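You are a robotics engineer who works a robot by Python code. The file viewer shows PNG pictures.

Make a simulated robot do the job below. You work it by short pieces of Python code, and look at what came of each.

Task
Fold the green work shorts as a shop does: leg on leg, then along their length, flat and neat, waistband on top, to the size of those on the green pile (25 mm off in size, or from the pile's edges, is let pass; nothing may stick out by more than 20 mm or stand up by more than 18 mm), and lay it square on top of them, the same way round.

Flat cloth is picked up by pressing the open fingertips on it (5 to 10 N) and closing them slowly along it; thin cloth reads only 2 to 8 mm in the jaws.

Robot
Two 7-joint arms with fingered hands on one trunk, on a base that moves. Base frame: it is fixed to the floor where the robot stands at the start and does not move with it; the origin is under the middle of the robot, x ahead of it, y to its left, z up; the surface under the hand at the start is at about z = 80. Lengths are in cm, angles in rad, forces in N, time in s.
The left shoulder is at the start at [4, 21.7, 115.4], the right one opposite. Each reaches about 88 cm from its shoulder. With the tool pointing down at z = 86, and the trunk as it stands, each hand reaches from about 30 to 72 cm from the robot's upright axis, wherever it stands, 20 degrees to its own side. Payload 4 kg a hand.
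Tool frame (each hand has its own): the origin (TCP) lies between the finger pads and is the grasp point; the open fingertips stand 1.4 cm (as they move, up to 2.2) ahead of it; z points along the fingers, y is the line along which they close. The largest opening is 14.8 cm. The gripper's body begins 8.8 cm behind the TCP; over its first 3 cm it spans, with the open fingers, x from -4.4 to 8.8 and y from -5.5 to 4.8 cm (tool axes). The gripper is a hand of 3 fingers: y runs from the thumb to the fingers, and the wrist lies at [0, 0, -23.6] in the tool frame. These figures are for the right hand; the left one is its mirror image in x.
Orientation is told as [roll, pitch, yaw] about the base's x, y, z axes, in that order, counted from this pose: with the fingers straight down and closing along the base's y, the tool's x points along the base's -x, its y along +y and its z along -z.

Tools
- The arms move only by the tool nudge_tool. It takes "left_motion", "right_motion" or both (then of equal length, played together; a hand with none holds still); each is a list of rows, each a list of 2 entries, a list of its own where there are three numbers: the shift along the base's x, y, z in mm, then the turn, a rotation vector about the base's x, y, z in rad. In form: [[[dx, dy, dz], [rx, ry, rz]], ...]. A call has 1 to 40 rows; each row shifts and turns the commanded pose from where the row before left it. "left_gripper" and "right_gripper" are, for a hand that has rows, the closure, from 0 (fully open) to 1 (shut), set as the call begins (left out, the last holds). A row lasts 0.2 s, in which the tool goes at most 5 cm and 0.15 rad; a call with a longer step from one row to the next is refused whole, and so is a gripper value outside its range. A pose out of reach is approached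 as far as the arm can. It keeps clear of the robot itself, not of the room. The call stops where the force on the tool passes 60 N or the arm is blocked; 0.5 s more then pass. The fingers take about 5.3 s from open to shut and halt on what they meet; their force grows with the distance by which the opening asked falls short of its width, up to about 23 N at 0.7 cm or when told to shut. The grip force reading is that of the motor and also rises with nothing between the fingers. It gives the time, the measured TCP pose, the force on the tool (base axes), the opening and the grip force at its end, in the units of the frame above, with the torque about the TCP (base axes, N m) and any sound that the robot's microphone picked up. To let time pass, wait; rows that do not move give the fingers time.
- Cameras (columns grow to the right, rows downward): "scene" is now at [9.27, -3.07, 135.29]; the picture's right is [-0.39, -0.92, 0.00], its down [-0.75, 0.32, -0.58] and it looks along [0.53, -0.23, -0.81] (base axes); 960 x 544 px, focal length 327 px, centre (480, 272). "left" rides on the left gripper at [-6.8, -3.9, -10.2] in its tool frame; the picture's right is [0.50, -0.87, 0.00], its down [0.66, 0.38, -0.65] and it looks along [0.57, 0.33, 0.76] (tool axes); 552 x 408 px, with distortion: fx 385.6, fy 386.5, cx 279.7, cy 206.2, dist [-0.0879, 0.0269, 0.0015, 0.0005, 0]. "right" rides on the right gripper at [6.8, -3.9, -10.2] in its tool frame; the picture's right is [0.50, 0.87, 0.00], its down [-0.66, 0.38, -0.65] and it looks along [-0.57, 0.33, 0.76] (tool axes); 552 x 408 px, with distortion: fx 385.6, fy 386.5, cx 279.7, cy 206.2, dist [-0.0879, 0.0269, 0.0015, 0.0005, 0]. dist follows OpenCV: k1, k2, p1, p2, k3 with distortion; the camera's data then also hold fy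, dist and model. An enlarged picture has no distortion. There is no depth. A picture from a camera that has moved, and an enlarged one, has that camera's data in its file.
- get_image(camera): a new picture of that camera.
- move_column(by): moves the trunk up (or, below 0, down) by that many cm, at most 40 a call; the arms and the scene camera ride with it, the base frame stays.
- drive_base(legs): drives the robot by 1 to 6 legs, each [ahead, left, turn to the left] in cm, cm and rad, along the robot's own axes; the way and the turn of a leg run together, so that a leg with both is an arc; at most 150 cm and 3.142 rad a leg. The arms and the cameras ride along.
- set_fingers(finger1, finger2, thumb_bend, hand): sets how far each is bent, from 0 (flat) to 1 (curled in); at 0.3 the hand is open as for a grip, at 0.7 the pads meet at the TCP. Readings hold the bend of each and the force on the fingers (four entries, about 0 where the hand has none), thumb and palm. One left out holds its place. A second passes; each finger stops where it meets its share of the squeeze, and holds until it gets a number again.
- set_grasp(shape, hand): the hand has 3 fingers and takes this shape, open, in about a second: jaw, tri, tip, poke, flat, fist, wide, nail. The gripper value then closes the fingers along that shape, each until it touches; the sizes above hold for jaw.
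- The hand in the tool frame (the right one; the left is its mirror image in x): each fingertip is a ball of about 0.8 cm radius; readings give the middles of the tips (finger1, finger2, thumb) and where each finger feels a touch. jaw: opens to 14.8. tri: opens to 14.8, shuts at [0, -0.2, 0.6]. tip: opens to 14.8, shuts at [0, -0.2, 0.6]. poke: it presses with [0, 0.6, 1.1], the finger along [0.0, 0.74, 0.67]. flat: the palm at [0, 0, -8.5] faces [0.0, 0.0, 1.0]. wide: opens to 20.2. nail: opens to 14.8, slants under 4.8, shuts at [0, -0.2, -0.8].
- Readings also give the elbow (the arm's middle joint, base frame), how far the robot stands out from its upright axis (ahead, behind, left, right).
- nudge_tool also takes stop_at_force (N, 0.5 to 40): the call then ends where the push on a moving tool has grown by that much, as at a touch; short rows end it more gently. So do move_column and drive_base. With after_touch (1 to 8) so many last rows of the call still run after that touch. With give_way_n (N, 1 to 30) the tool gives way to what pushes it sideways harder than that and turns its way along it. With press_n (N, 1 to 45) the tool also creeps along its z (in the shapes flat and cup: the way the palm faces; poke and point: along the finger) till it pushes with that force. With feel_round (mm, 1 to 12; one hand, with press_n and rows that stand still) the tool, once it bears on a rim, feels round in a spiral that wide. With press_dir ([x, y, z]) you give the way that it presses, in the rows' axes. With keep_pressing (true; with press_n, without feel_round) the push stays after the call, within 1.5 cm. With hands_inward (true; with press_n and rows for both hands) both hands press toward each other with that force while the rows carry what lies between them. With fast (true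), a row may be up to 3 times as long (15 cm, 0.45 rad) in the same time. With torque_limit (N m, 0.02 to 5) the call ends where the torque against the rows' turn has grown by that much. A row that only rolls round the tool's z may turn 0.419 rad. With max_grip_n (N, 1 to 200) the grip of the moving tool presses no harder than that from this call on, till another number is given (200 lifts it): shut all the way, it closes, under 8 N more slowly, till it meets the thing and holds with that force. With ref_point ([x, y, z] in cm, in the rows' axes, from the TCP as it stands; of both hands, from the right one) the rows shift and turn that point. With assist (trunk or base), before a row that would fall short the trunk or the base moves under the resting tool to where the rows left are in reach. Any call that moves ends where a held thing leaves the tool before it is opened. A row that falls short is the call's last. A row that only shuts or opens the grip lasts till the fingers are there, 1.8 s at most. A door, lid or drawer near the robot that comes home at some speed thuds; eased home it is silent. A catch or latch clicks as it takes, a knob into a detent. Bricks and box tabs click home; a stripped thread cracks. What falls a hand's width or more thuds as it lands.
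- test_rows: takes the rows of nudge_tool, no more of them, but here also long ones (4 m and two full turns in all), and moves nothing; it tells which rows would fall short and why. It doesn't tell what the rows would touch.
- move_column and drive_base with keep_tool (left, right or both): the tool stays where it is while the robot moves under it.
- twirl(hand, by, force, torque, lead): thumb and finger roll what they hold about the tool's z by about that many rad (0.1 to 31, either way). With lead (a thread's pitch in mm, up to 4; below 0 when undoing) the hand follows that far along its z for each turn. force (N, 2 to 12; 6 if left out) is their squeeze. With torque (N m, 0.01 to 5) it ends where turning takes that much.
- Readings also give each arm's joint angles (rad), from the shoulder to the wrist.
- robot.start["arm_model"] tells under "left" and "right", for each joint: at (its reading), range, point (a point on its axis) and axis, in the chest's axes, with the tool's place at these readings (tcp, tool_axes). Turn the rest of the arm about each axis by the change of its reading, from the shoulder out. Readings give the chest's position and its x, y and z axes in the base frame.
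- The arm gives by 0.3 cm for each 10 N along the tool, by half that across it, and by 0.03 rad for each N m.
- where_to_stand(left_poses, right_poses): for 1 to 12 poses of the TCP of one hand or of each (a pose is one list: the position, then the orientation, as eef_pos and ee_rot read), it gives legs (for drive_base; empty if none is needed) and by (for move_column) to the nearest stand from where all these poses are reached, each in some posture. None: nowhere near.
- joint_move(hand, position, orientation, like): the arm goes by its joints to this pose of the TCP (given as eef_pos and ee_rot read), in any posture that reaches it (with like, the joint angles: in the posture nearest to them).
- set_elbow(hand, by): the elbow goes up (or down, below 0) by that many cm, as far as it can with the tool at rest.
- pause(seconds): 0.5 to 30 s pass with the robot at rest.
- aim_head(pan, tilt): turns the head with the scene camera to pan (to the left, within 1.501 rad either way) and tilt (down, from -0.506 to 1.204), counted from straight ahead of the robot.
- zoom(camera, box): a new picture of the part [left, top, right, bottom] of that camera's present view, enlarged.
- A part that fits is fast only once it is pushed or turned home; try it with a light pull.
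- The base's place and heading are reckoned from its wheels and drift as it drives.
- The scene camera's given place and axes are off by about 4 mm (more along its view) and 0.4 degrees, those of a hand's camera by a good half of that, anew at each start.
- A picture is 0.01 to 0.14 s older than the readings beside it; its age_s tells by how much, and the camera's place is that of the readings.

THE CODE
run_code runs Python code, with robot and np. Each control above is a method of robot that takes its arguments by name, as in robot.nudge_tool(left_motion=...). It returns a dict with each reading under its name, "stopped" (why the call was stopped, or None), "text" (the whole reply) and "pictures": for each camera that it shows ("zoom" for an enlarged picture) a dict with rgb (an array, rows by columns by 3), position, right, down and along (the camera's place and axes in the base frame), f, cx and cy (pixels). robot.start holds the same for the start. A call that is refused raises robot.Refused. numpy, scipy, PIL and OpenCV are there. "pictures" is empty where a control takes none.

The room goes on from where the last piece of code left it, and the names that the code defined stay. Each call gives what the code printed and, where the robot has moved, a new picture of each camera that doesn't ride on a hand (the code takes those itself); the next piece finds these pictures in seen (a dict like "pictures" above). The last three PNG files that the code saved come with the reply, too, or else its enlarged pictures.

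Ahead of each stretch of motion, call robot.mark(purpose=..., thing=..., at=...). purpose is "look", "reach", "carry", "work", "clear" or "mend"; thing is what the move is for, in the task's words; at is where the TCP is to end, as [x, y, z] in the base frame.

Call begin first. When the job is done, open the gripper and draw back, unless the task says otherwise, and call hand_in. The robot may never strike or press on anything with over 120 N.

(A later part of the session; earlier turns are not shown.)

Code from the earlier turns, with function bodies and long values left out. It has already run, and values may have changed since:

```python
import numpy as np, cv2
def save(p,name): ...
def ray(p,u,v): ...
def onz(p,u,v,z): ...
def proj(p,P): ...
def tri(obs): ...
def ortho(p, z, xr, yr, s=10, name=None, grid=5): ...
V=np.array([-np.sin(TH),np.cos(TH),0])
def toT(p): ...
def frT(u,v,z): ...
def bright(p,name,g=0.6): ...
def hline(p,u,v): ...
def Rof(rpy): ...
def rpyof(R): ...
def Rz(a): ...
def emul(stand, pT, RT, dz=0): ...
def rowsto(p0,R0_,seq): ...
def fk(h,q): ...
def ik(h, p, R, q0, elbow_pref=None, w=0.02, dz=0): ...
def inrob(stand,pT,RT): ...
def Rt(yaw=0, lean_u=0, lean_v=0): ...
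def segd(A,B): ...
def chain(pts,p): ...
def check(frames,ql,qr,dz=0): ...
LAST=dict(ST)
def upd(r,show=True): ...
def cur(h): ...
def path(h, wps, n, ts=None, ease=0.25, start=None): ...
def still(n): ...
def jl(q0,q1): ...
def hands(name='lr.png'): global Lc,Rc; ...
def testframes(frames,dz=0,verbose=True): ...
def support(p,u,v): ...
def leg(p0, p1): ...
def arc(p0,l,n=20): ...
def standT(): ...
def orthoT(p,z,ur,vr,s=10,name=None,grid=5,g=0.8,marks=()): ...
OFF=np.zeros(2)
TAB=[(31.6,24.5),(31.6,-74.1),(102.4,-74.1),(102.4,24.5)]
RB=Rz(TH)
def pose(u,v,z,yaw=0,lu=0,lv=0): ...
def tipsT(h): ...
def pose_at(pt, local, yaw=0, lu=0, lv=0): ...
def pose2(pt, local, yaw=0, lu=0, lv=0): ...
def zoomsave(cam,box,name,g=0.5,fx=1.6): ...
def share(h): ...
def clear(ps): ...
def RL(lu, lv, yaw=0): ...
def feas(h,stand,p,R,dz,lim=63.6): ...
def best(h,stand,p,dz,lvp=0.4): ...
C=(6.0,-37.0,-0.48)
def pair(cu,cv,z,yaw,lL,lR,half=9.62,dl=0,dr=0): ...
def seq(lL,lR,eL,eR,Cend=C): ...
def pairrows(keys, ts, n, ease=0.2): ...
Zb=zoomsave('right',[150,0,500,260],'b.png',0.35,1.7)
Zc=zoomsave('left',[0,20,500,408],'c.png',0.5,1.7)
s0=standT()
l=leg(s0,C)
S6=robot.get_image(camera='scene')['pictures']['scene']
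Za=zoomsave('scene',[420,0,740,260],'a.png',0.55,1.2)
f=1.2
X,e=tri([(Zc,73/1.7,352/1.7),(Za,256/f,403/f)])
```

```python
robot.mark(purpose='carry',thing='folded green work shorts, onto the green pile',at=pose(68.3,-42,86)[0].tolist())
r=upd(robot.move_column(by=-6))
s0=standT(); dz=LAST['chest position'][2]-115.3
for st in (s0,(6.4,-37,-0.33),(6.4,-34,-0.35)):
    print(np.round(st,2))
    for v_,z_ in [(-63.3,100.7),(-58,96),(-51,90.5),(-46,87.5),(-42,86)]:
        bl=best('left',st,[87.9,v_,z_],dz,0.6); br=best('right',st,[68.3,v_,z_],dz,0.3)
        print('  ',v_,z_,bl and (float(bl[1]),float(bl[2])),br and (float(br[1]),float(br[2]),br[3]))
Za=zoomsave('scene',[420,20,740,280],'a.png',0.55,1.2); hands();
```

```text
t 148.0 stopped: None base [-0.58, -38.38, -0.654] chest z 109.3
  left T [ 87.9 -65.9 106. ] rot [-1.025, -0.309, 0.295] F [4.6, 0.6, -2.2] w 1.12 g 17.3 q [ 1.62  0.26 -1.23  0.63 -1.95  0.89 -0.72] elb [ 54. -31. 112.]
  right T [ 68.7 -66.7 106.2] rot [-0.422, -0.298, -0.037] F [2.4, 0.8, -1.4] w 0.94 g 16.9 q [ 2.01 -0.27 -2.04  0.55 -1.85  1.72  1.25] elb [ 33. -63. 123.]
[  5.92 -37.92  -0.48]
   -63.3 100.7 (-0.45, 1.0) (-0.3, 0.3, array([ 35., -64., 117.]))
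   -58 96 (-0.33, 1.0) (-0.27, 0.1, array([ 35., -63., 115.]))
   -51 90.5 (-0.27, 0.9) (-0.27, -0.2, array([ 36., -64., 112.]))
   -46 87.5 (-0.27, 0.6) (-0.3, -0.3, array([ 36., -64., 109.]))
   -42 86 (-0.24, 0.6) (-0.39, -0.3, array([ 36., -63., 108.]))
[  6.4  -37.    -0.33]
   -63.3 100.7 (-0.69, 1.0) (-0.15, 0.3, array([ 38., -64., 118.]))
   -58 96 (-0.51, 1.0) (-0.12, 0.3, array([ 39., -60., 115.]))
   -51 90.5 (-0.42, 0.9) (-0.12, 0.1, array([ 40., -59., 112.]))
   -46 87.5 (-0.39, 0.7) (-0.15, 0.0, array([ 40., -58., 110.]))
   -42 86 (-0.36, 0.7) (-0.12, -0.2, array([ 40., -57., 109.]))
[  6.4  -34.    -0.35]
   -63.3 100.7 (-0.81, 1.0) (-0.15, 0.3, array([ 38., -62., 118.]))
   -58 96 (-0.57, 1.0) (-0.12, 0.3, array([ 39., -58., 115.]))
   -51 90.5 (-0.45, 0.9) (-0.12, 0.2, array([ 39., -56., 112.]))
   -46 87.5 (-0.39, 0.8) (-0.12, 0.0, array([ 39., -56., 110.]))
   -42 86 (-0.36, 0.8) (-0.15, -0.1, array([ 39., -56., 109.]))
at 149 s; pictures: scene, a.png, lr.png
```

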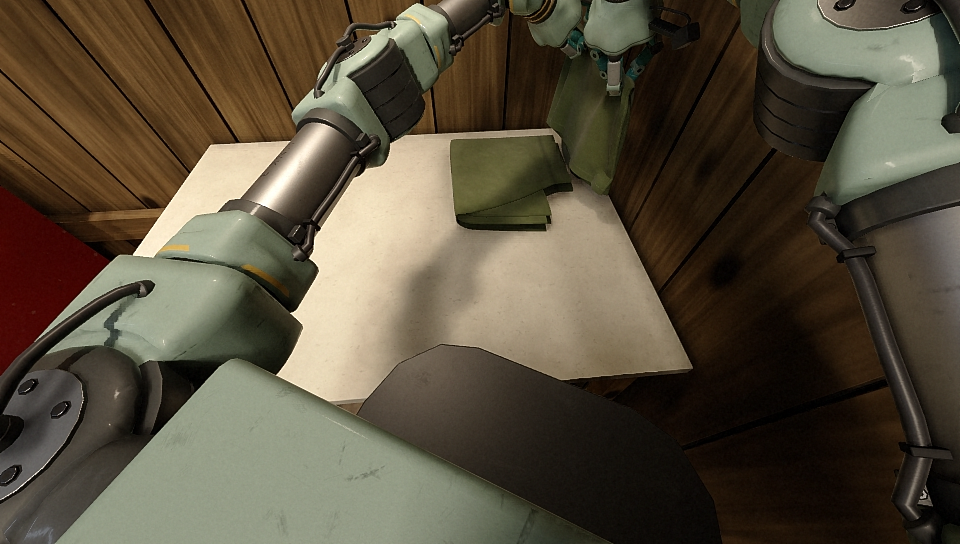

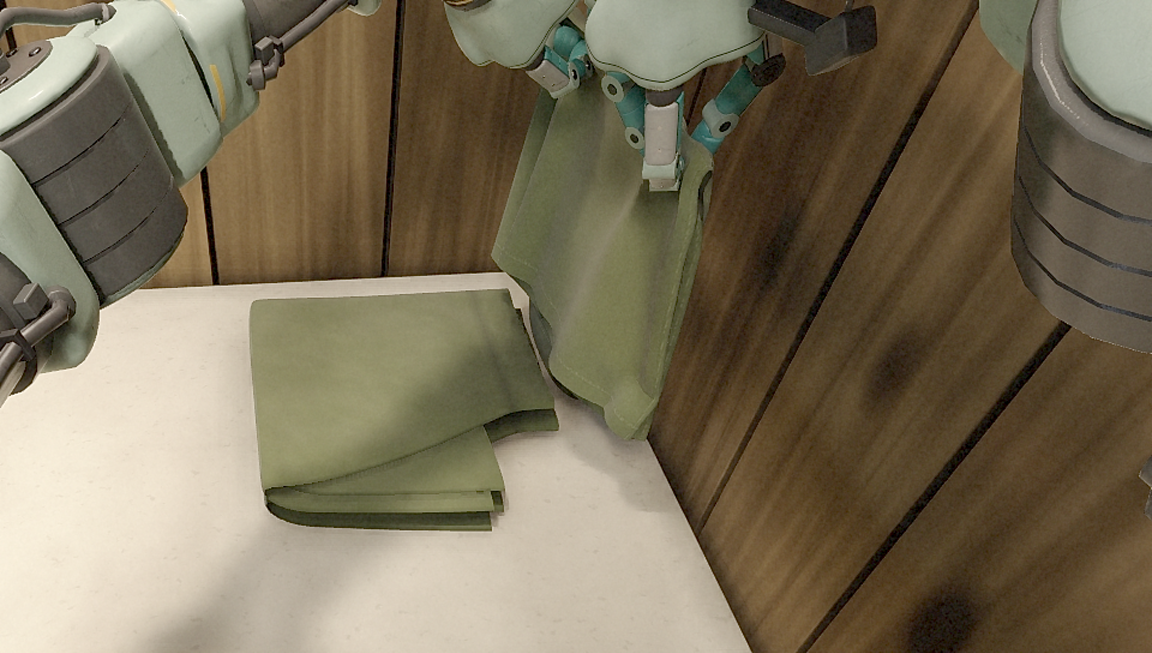

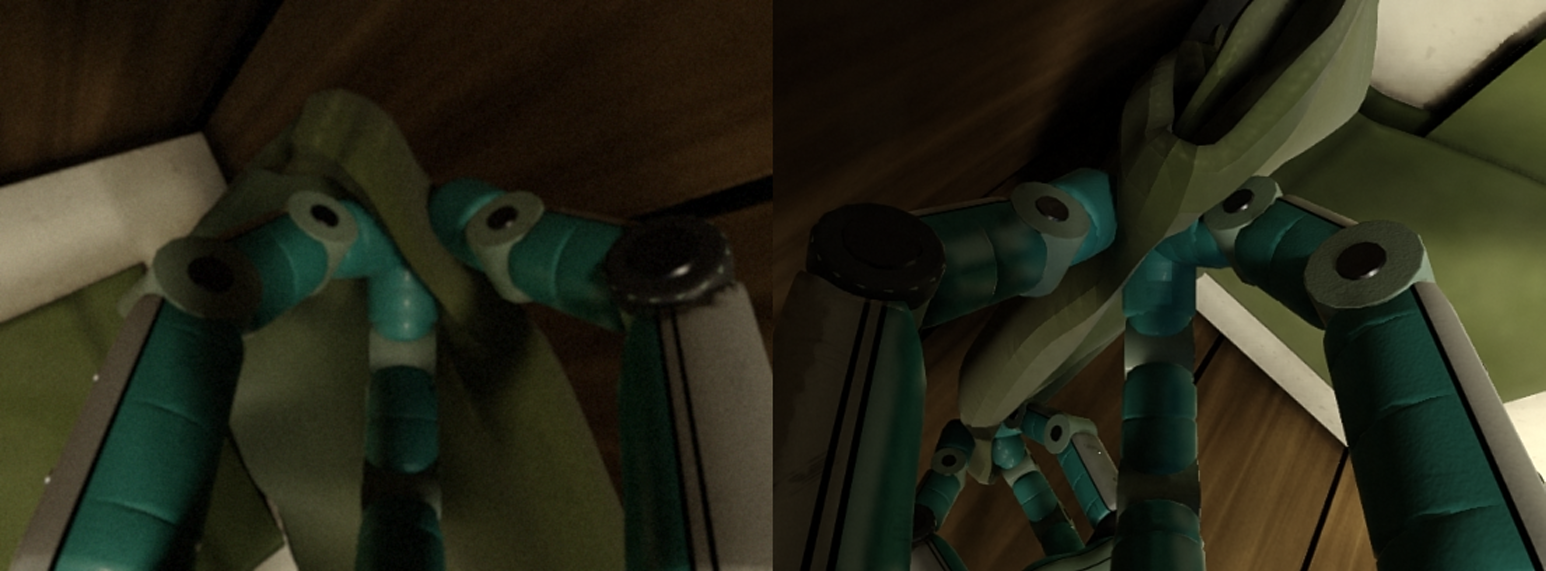

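```python
def pair(cu,cv,z,yaw,lL,lR,half=None,dl=0,dr=0):
    half=HALF if half is None else half
    d=np.array([np.cos(yaw),np.sin(yaw),0]); nrm=np.array([-np.sin(yaw),np.cos(yaw),0]); c=np.array([cu,cv,z])
    return c+half*d+dl*nrm,RL(*lL,yaw),c-half*d+dr*nrm,RL(*lR,yaw)
HALF=9.78
keys=[[78.3,-66.3,106.1,0,-.55,.95,-.33,.4,.4,-.4],[78.25,-65.2,103.3,0,-.55,.97,-.33,.36,.2,-.1],[78.2,-63.4,100.6,0,-.54,1.0,-.33,.3,0.1,0],[78.15,-56,94.3,0,-.53,.98,-.31,.1,.5,-.3]]
rl,rr=pairrows(keys,[0,.2,.42,1],20,0.2)
t=robot.test_rows(left_motion=rl,right_motion=rr)['text']; print(t)
if 'every row' in t:
    r=upd(robot.nudge_tool(left_motion=rl,right_motion=rr))
    hands(); Za=zoomsave('scene',[420,40,700,260],'a.png',0.55,1.2)
```

```text
max step 11.0 0.011 first [ 1.9  0.4 -1.4]
max step 10.1 0.022 first [-1.2  0.9 -2.7]
every row is in reach
left fingertips at the last pose, as now bent (base frame): [[77.6, -69.6, 94.0], [76.7, -69.8, 93.7], [77.1, -70.8, 95.4]]
right fingertips at the last pose, as now bent (base frame): [[57.3, -66.8, 93.6], [58.3, -66.9, 94.0], [57.5, -68.7, 93.9]]
t 153.5 stopped: None base [-0.58, -38.38, -0.654] chest z 109.3
  left T [ 87.9 -55.5  94.2] rot [-1.049, -0.283, 0.283] F [3.7, -0.3, -0.3] w 1.12 g 17.2 q [ 1.34  0.6  -1.19  1.06 -1.94  0.72 -0.64] elb [ 56. -19. 103.]
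  right T [ 68.3 -56.3  94.2] rot [-0.106, -0.309, -0.138] F [1.8, 0.0, 0.1] w 0.92 g 17.4 q [ 1.84 -0.24 -1.88  0.78 -1.81  1.51  1.65] elb [ 35. -64. 118.]
at 154 s; pictures: scene, lr.png, a.png
```

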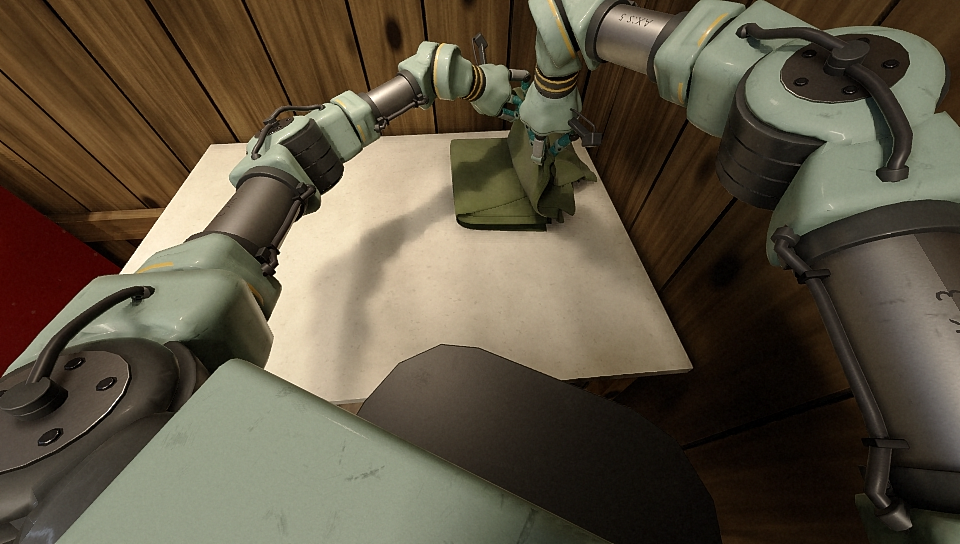

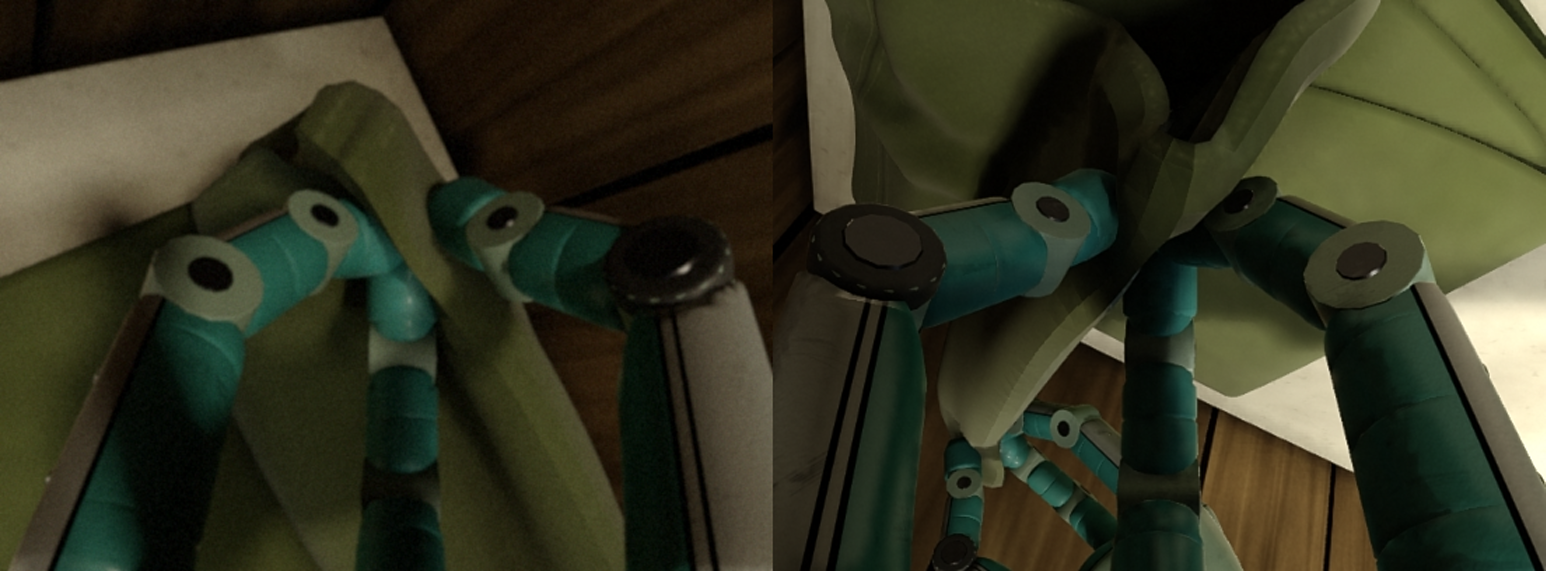

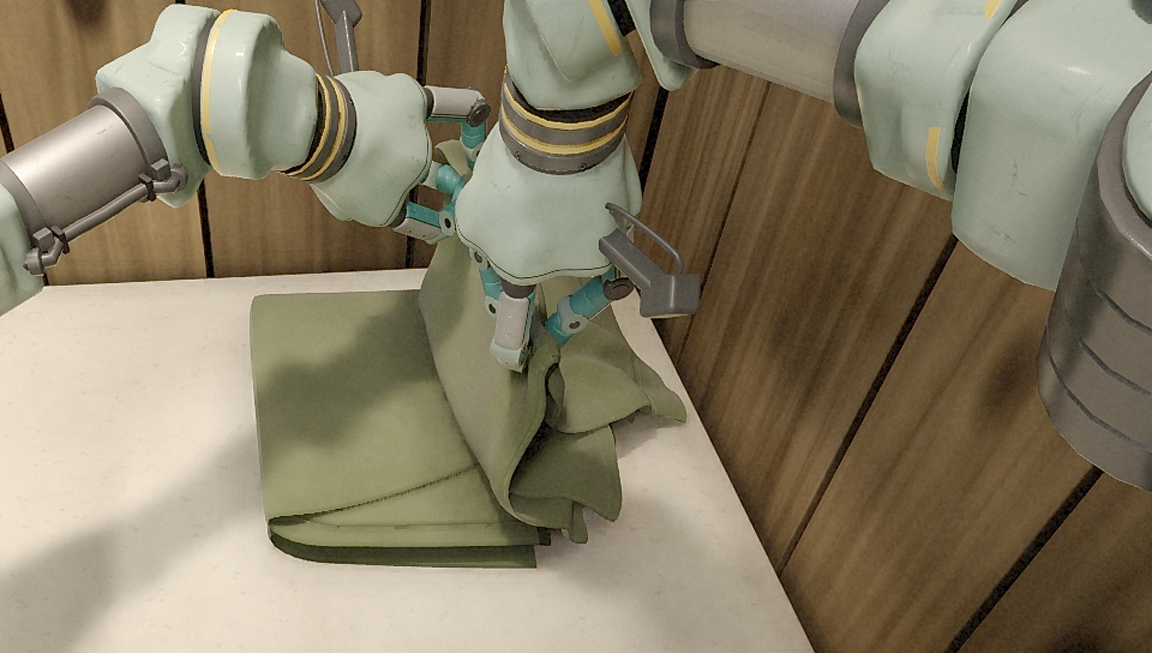

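```python
s0=standT(); D=(6.2,-37.3,-0.33); print(clear(arc(s0,leg(s0,D))))
keys=[[78.12,-55.9,94.2,0,-.53,.98,-.31,.1,.4,-.4],[78.12,-50.5,90.2,0,-.45,.85,-.16,.1,.4,-.3],[78.12,-44.5,87.2,0,-.4,.72,-.15,-.05,.3,-.3]]
fr=[('a',s0,*pair(*keys[0][:4],keys[0][4:6],keys[0][6:8],dl=.4,dr=-.4))]+[('b',D,*pair(*k[:4],k[4:6],k[6:8],dl=k[8],dr=k[9])) for k in keys]+[('c',D,*pair(78.12,-41.5,86,0,(-.38,.7),(-.16,-.15)))]
tx=testframes(fr)
if 'every row' in tx:
    r=upd(robot.drive_base(legs=[leg(s0,D)],keep_tool='both')); print(standT())
    rl,rr=pairrows(keys,[0,.5,1],18,0.2)
    t=robot.test_rows(left_motion=rl,right_motion=rr)['text']; print(t)
    if 'every row' in t: r=upd(robot.nudge_tool(left_motion=rl,right_motion=rr))
    hands(); Za=zoomsave('scene',[440,80,720,280],'a.png',0.55,1.2)
```

```text
(np.float64(7.1), np.float64(2.1))
every row is in reach
t 155.5 stopped: None base [0.02, -37.32, -0.501] chest z 109.3
  left T [ 87.8 -55.6  94.3] rot [-1.049, -0.284, 0.281] F [3.2, 1.7, -0.7] w 1.12 g 17.5 q [ 1.39  0.3  -1.18  0.77 -1.81  0.74 -0.88] elb [ 53. -22. 104.]
  right T [ 68.3 -56.4  94.2] rot [-0.101, -0.307, -0.138] F [2.7, 0.5, -0.9] w 0.92 g 17.2 q [ 1.88  0.03 -1.91  1.09 -1.85  1.48  1.84] elb [ 37. -69. 120.]
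(np.float64(6.333596962518483), np.float64(-36.778639854083465), -0.33099999999999996)
max step 9.0 0.021 first [ 1.1  2.  -2. ]
max step 9.1 0.028 first [ 1.2  2.2 -1.1]
every row is in reach
left fingertips at the last pose, as now bent (base frame): [[79.5, -58.4, 86.9], [78.5, -58.5, 86.6], [78.9, -59.9, 88.0]]
right fingertips at the last pose, as now bent (base frame): [[59.3, -55.3, 86.7], [60.3, -55.5, 86.9], [59.6, -57.2, 86.6]]
t 160.3 stopped: None base [0.02, -37.33, -0.501] chest z 109.3
  left T [ 87.7 -44.1  87.2] rot [-0.761, -0.298, 0.105] F [4.8, -0.1, -1.2] w 1.12 g 17.7 q [ 1.39  0.45 -1.27  0.74 -1.74  1.01 -1.22] elb [ 53. -17. 104.]
  right T [ 68.3 -44.8  87.2] rot [0.047, -0.15, -0.178] F [0.8, -1.0, 0.3] w 0.92 g 16.8 q [ 1.7  -0.26 -1.87  0.68 -1.73  1.55  1.7 ] elb [ 39. -59. 113.]
at 160 s; pictures: scene, lr.png, a.png
```

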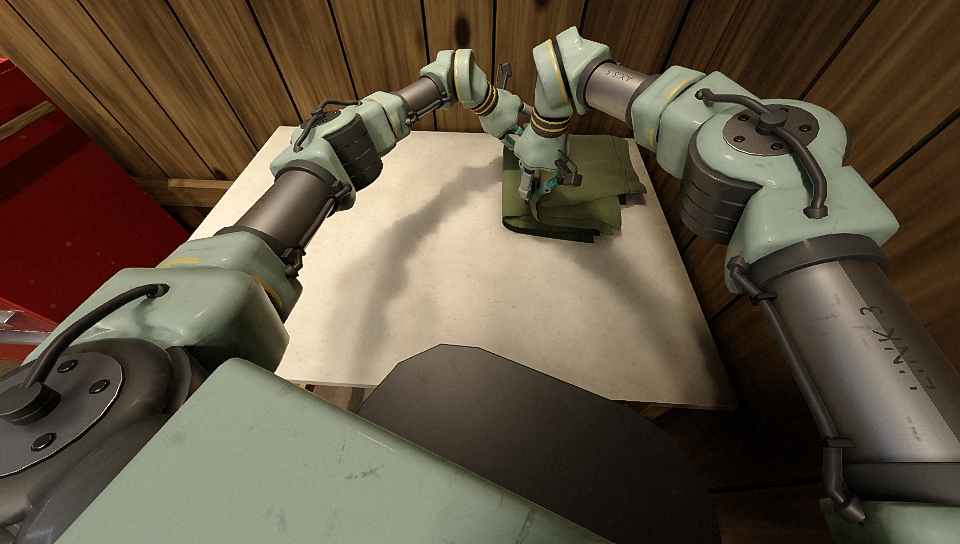

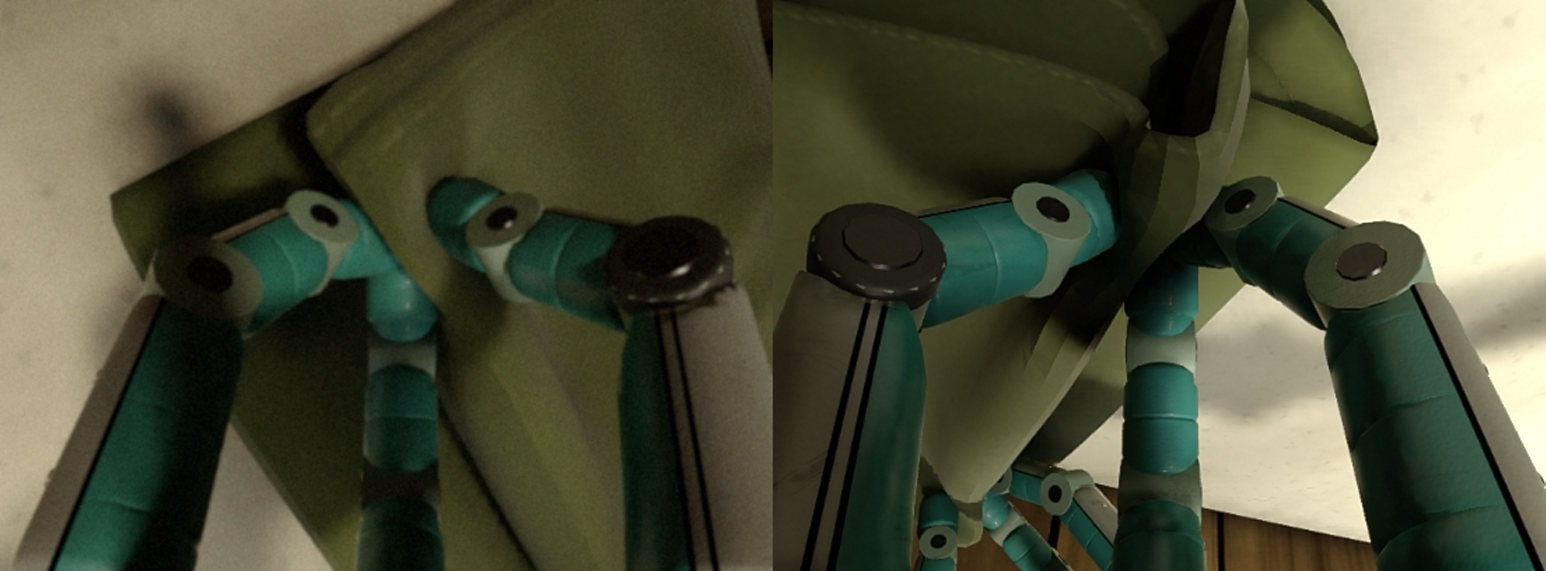

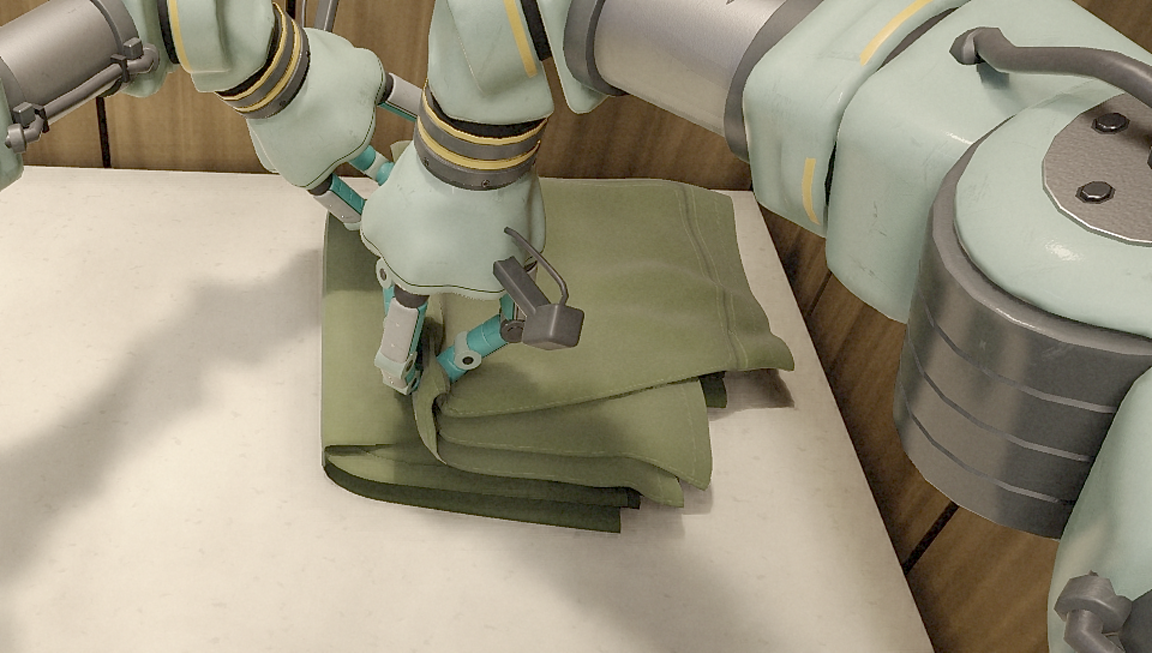

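```python
PO=[(93.5,-38.9),(93.4,-65.3),(74.0,-65.2),(73.6,-61),(72,-58.5),(62.1,-58.1),(65.9,-38.9)]
orthoT(Za,84.2,(52,100),(-78,-30),20,'o.png',marks=[PO],g=0.6)
orthoT(Lc,84.5,(75,100),(-62,-34),25,'b.png',grid=2,g=0.6)
orthoT(Rc,84.0,(58,83),(-60,-32),25,'c.png',grid=2,g=0.6)
print(tipsT('left').round(1),tipsT('right').round(1))
print('FL',toT(onz(Lc,112/1.4,194/1.4,83.4)).round(1),'NL',toT(onz(Rc,1378/1.4-552,142/1.4,83.4)).round(1))
print(toT(tri([(Rc,1378/1.4-552,142/1.4),(Za,325/1.2,447/1.2)])[0]))
```

```text
[[ 88.2 -44.1  87. ]
 [ 87.3 -44.3  86.6]
 [ 87.9 -45.6  87.9]] [[ 67.7 -44.5  86.6]
 [ 68.9 -44.4  86.9]
 [ 68.4 -46.3  86.6]]
FL [ 92.4 -39.8  83.4] NL [ 64.8 -40.2  83.4]
[ 65.57711152 -39.08146513  82.35395906]
at 160 s; pictures: o.png, b.png, c.png
```

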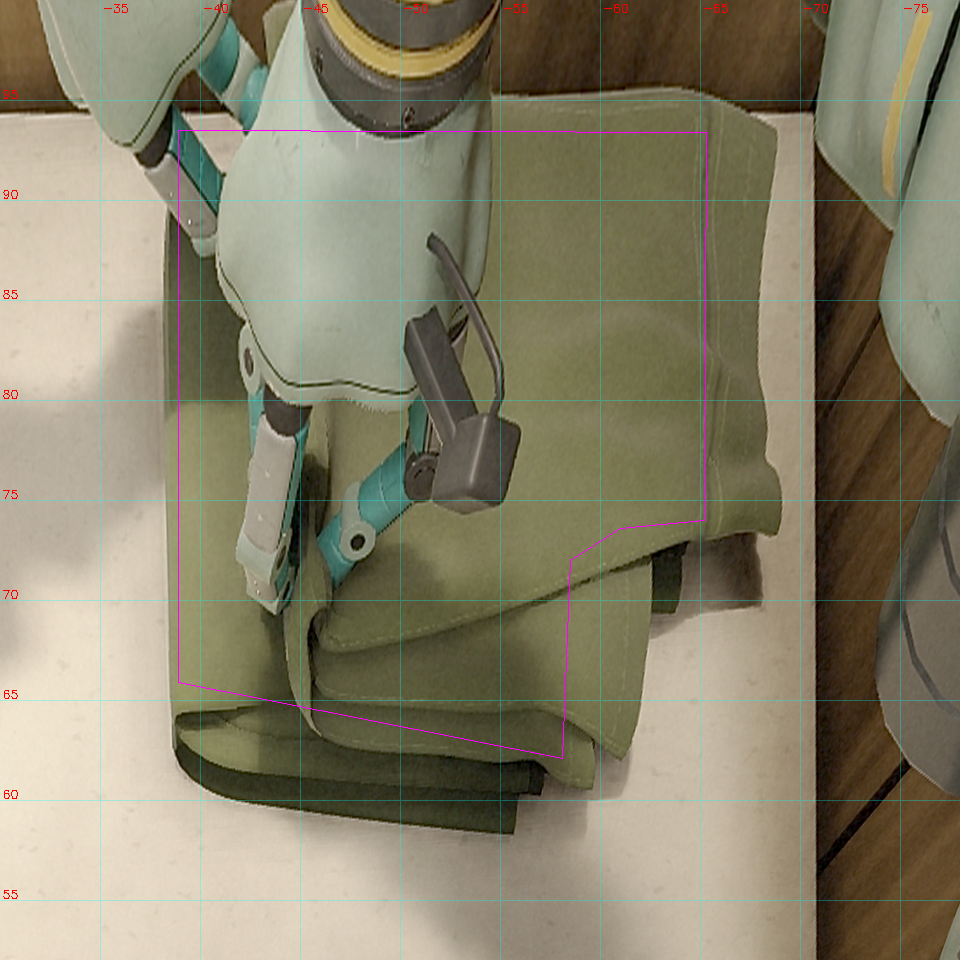

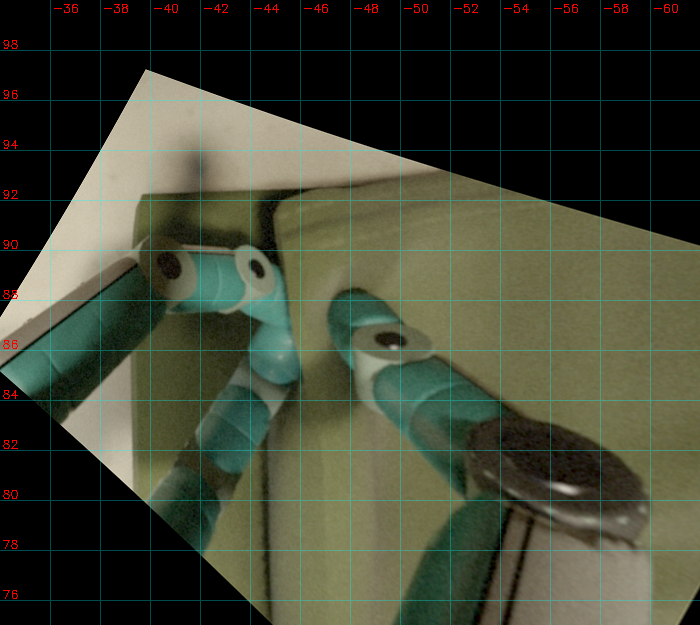

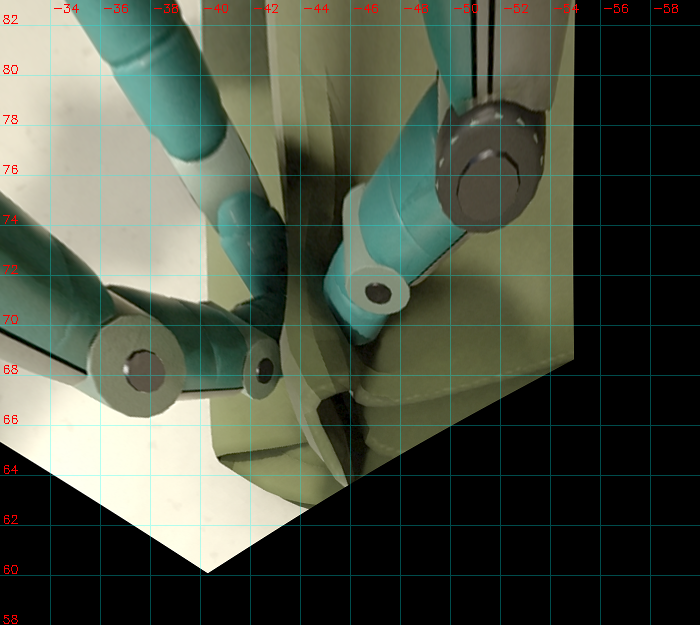

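```python
keys=[[78.0,-44.45,87.2,0,-.4,.72,-.15,-.05,.35,-.35],[77.95,-41.5,86.4,0,-.38,.7,-.16,-.15,.35,-.35]]
rl,rr=pairrows(keys,[0,1],8,0.25)
t=robot.test_rows(left_motion=rl,right_motion=rr)['text']; print(t)
if 'every row' in t: r=upd(robot.nudge_tool(left_motion=rl,right_motion=rr))
hands(); Za=zoomsave('scene',[460,100,680,260],'a.png',0.55,1.2)
orthoT(Za,84.2,(52,100),(-78,-30),20,'o.png',marks=[PO],g=0.6);
```

```text
max step 4.8 0.004 first [ 1.1  1.5 -0.8]
max step 4.8 0.016 first [-1.   1.7 -0.4]
every row is in reach
left fingertips at the last pose, as now bent (base frame): [[80.0, -55.5, 86.1], [79.1, -55.5, 85.8], [79.4, -56.9, 87.1]]
right fingertips at the last pose, as now bent (base frame): [[59.6, -52.3, 85.9], [60.6, -52.4, 86.2], [59.9, -54.2, 85.7]]
t 162.5 stopped: None base [0.02, -37.33, -0.501] chest z 109.3
  left T [ 87.7 -41.1  86.4] rot [-0.735, -0.286, 0.078] F [2.1, 0.1, -0.9] w 1.12 g 17.0 q [ 1.38  0.49 -1.26  0.73 -1.71  1.06 -1.32] elb [ 53. -15. 104.]
  right T [ 68.1 -41.9  86.5] rot [0.155, -0.161, -0.192] F [1.6, -1.5, 1.0] w 0.94 g 17.0 q [ 1.67 -0.24 -1.81  0.74 -1.71  1.47  1.78] elb [ 39. -59. 112.]
at 163 s; pictures: scene, lr.png, a.png, o.png
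```

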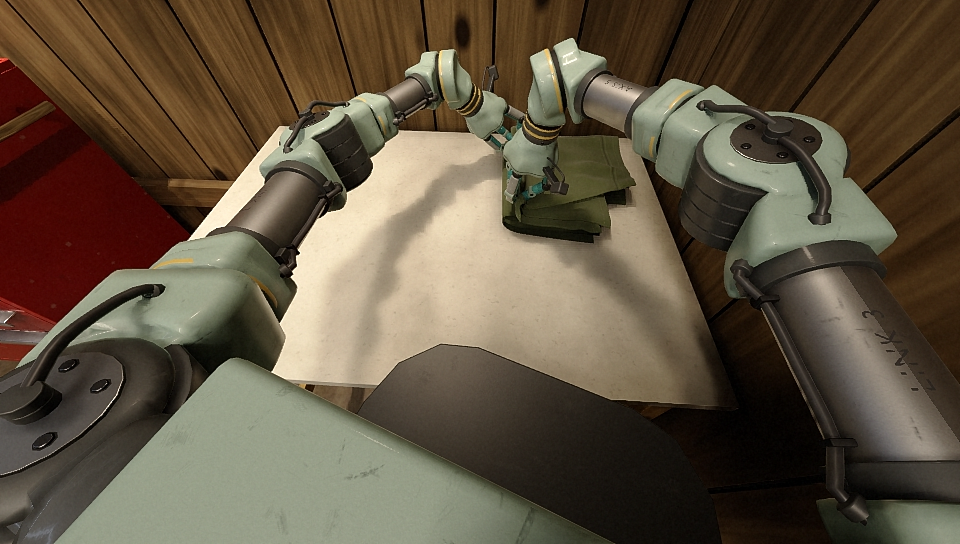

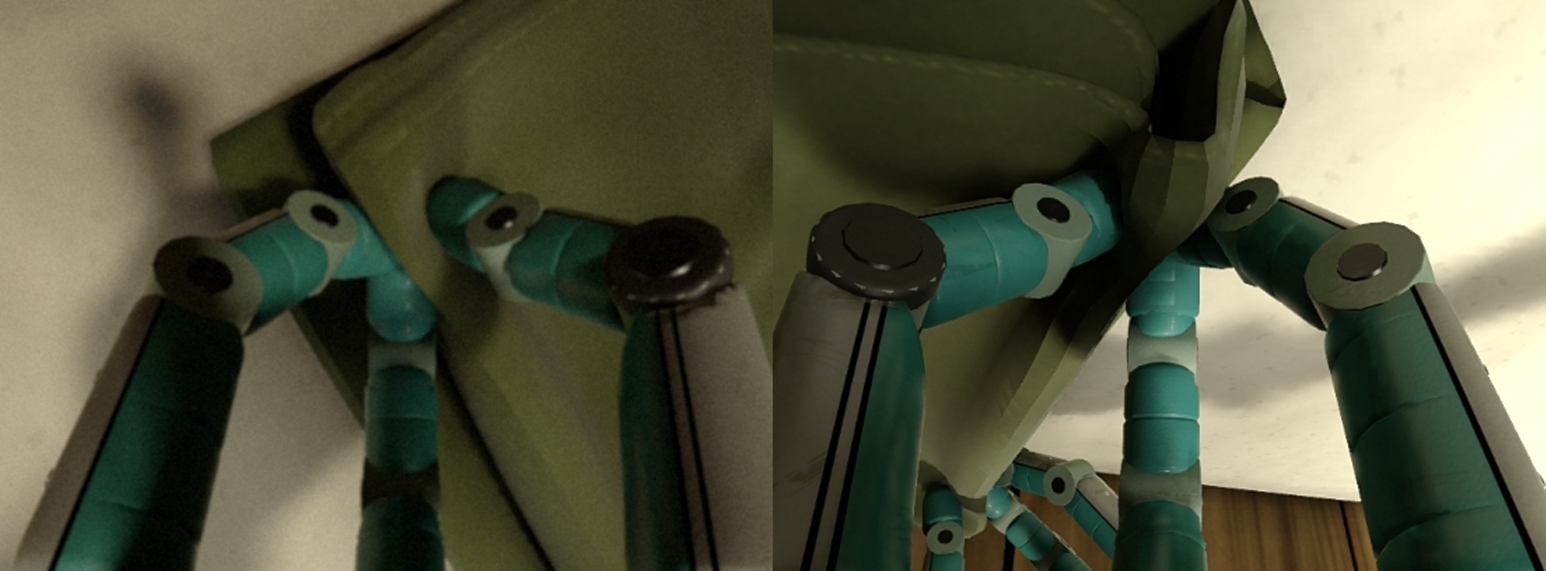

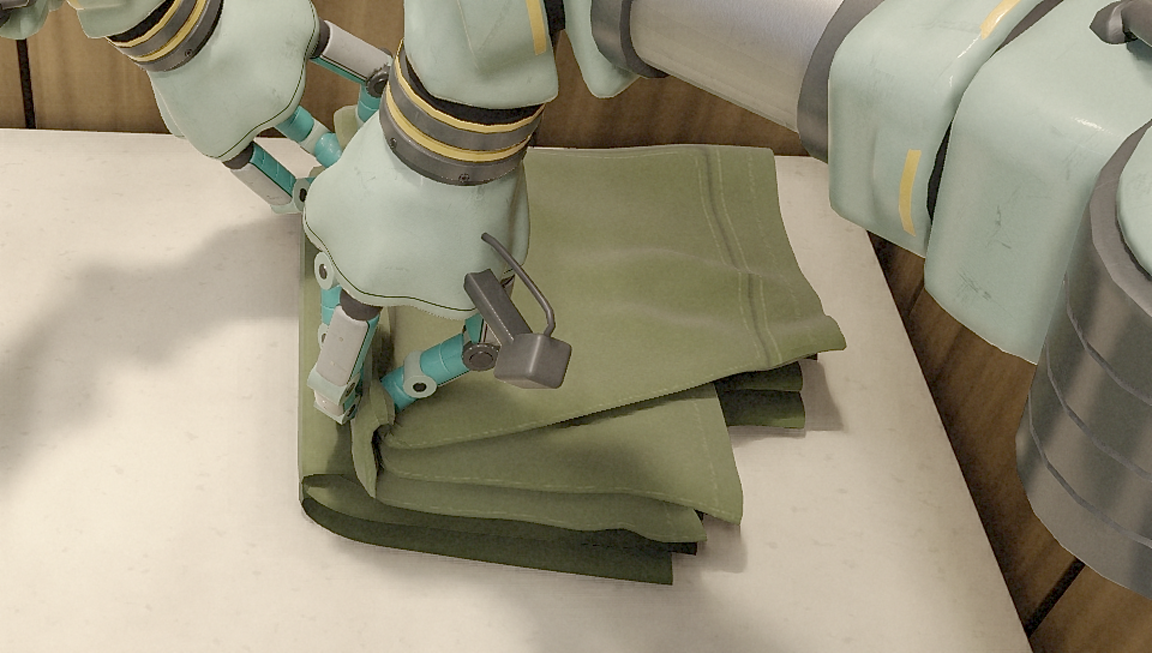

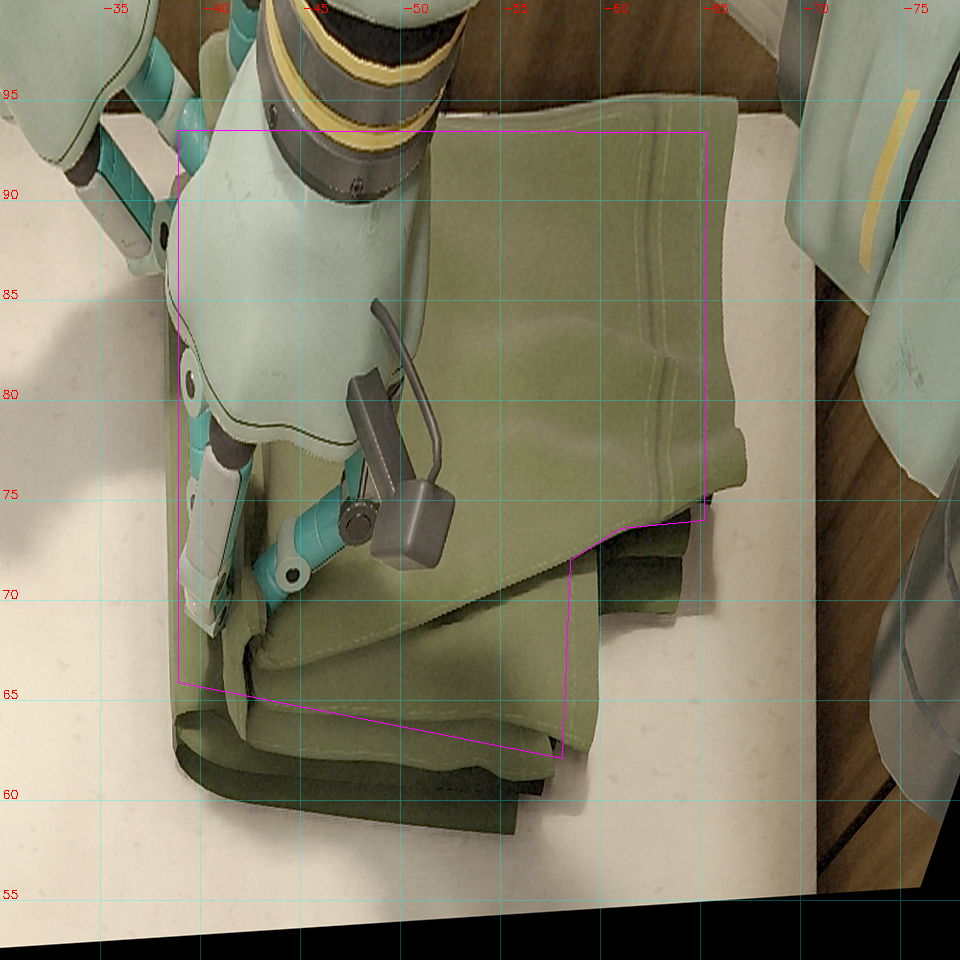

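```python
def poseRL(pt,local,lu,lv,yaw=0):
    R=RL(lu,lv,yaw); p=np.array(pt,float)-R@np.array(local,float); return (frT(p[0]-OFF[0],p[1]-OFF[1],p[2]),RB@R)
th=[0,-3.8,0.6]
n=24; ts=[.3,.58,1]
rowsR=path('right',[poseRL([68.3,-44.0,86.3],th,-.17,-.2),poseRL([68.0,-38.2,86.3],th,-.2,-.4),poseRL([58,-40,93],th,-.1,-.3)],n,ts=ts,ease=0.1)
rowsL=path('left',[poseRL([87.5,-39.6,86.9],[0,0,0],-.38,.68),poseRL([86.5,-34.5,87.6],[0,0,0],-.36,.6),poseRL([80,-28,95],[0,0,0],-.25,.3)],n,ts=ts,ease=0.1)
rowsL=still(2)+rowsL; rowsR=still(2)+rowsR
t=robot.test_rows(left_motion=rowsL,right_motion=rowsR)['text']; print(t)
if 'every row' in t:
    robot.mark(purpose='clear',thing='folded green work shorts on the green pile',at=poseRL([58,-40,93],th,-.1,-.3)[0].tolist())
    r=upd(robot.nudge_tool(left_motion=rowsL,right_motion=rowsR,left_gripper=0.6,right_gripper=0.6))
    hands(); Za=zoomsave('scene',[470,110,670,260],'a.png',0.55,1.2)
    orthoT(Za,84.2,(52,100),(-78,-30),20,'o.png',marks=[PO],g=0.6)
```

```text
every row is in reach
left fingertips at the last pose, as now bent (base frame): [[74.6, -41.1, 94.7], [73.6, -41.0, 94.4], [73.9, -42.8, 95.0]]
right fingertips at the last pose, as now bent (base frame): [[50.6, -45.2, 94.2], [51.5, -45.4, 94.3], [50.8, -47.1, 93.7]]
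t 169.9 stopped: None base [0.02, -37.33, -0.501] chest z 109.3
  left T [ 80.  -28.1  95. ] rot [-0.309, -0.239, -0.092] F [2.7, 1.0, -0.2] w 6.01 g 0.0 q [ 1.71  0.77 -1.57  1.17 -1.93  1.57 -1.26] elb [ 51.  -5. 113.]
  right T [ 58.  -36.5  94.7] rot [0.304, -0.089, -0.204] F [-0.3, 0.8, 0.2] w 5.96 g 0.1 q [ 1.81 -0.06 -1.66  1.3  -1.65  1.45  2.17] elb [ 38. -66. 118.]
at 170 s; pictures: scene, lr.png, a.png, o.png
```

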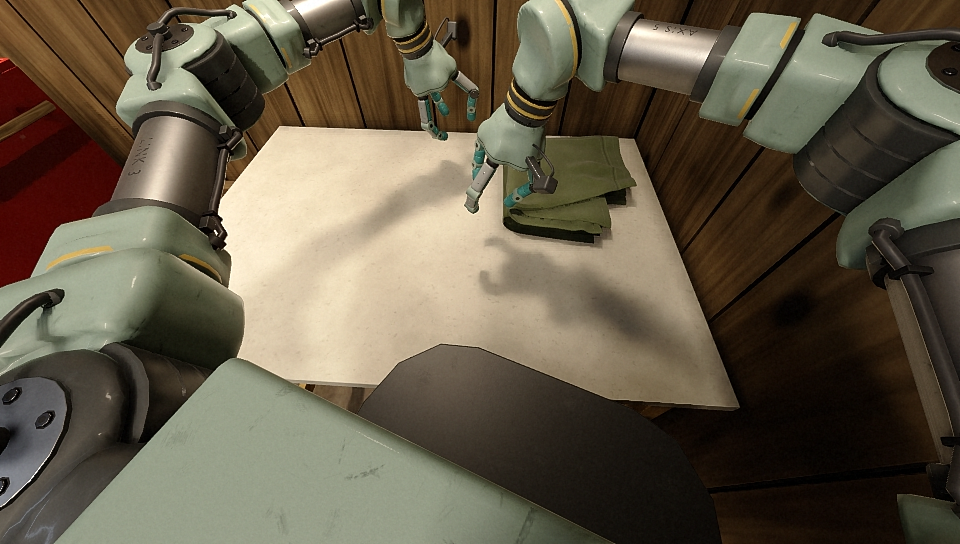

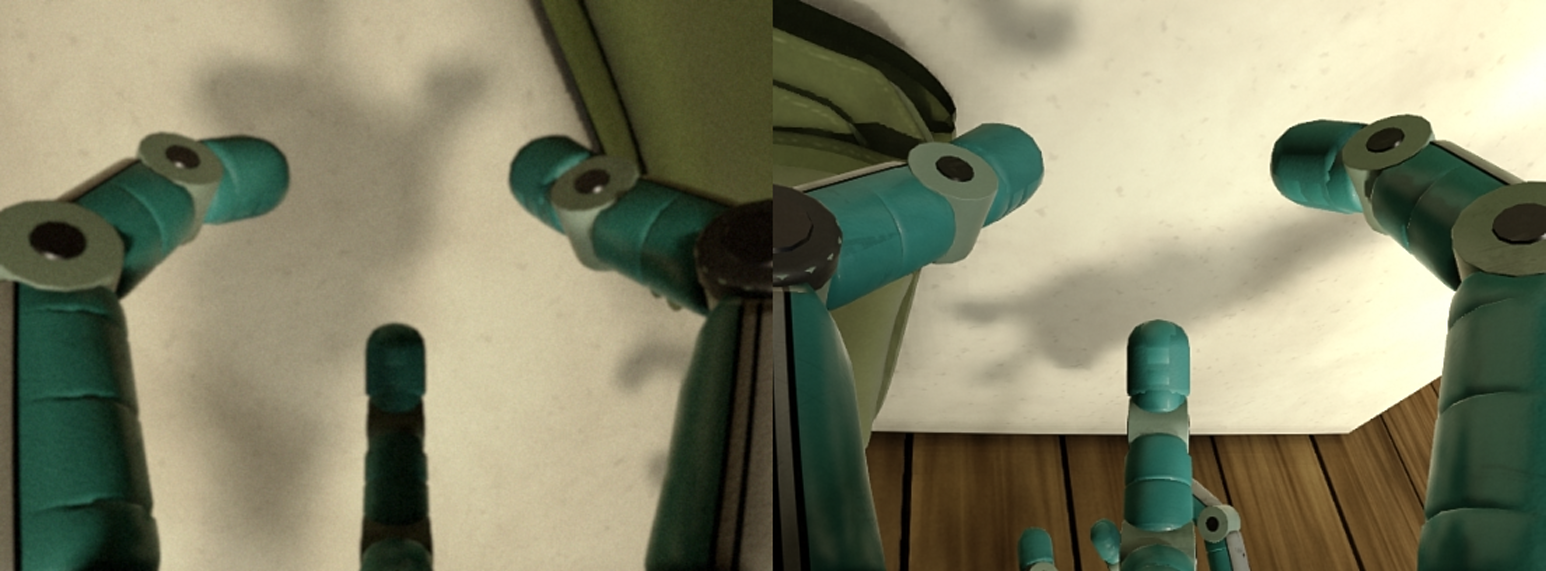

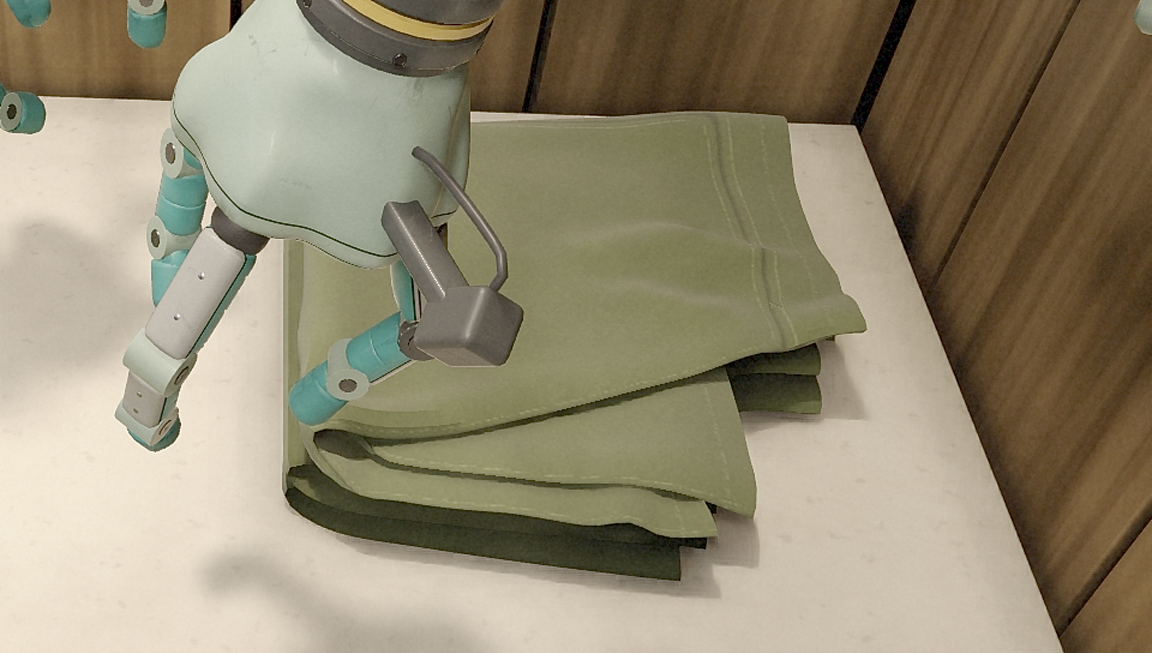

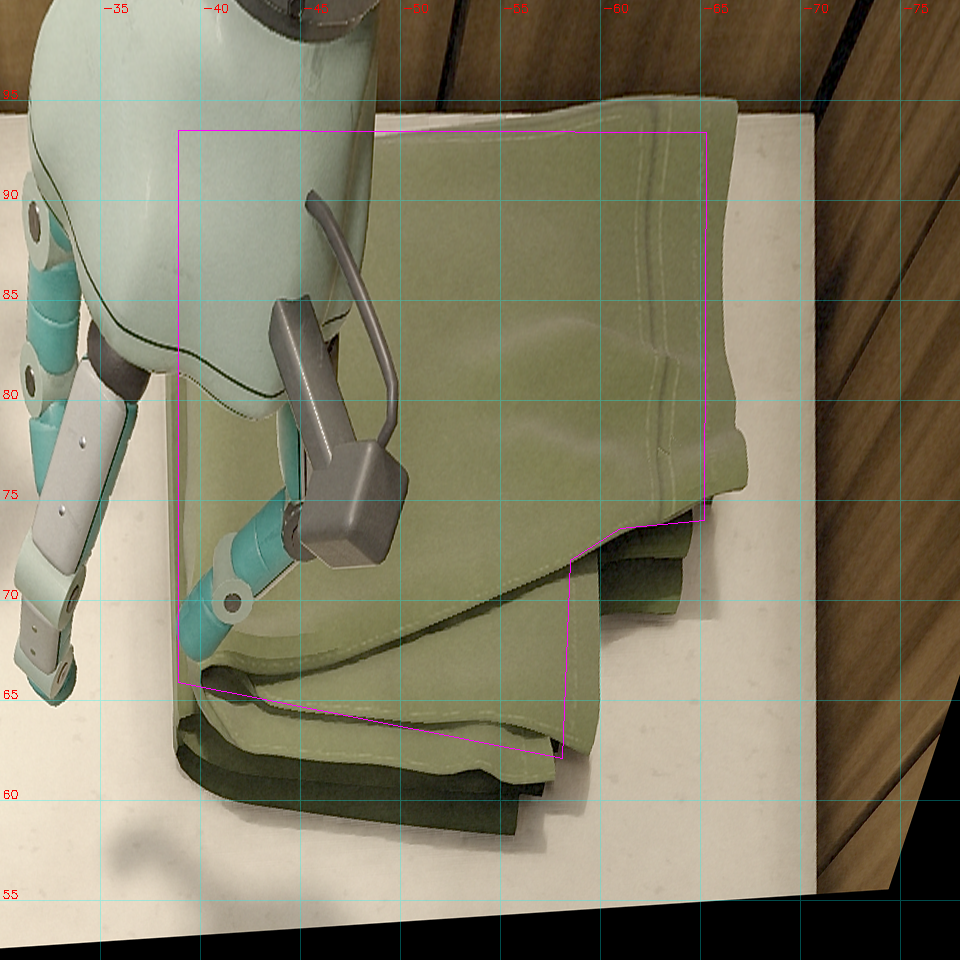

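```python
V1=robot.zoom(camera='scene',box=[490,125,650,250])['pictures']['zoom']; bright(V1,'v1.png',0.55)
s0=standT(); E=(5.8,s0[1]+15,s0[2])
robot.mark(purpose='clear',thing='folded green work shorts on the green pile',at=(cur('right')[0]+15*V).tolist())
r=upd(robot.drive_base(legs=[leg(s0,E)])); print(standT())
V2=robot.zoom(camera='scene',box=[550,130,730,255])['pictures']['zoom']; bright(V2,'v2.png',0.55)
orthoT(V2,84.2,(52,100),(-78,-30),20,'o.png',marks=[PO],g=0.6);
```

```text
t 172.2 stopped: None base [2.04, -22.63, -0.503] chest z 109.3
  left T [ 79.4 -13.   95. ] rot [-0.309, -0.239, -0.092] F [2.3, -0.4, -0.4] w 6.01 g 0.0 q [ 1.72  0.77 -1.57  1.17 -1.93  1.57 -1.26] elb [ 50.  10. 113.]
  right T [ 57.5 -21.5  94.7] rot [0.304, -0.089, -0.204] F [0.5, 0.0, 0.0] w 5.96 g 0.1 q [ 1.81 -0.06 -1.66  1.3  -1.65  1.45  2.17] elb [ 37. -50. 118.]
(np.float64(5.839189483881624), np.float64(-21.958651283066686), -0.33299999999999996)
at 172 s; pictures: scene, v1.png, v2.png, o.png
```

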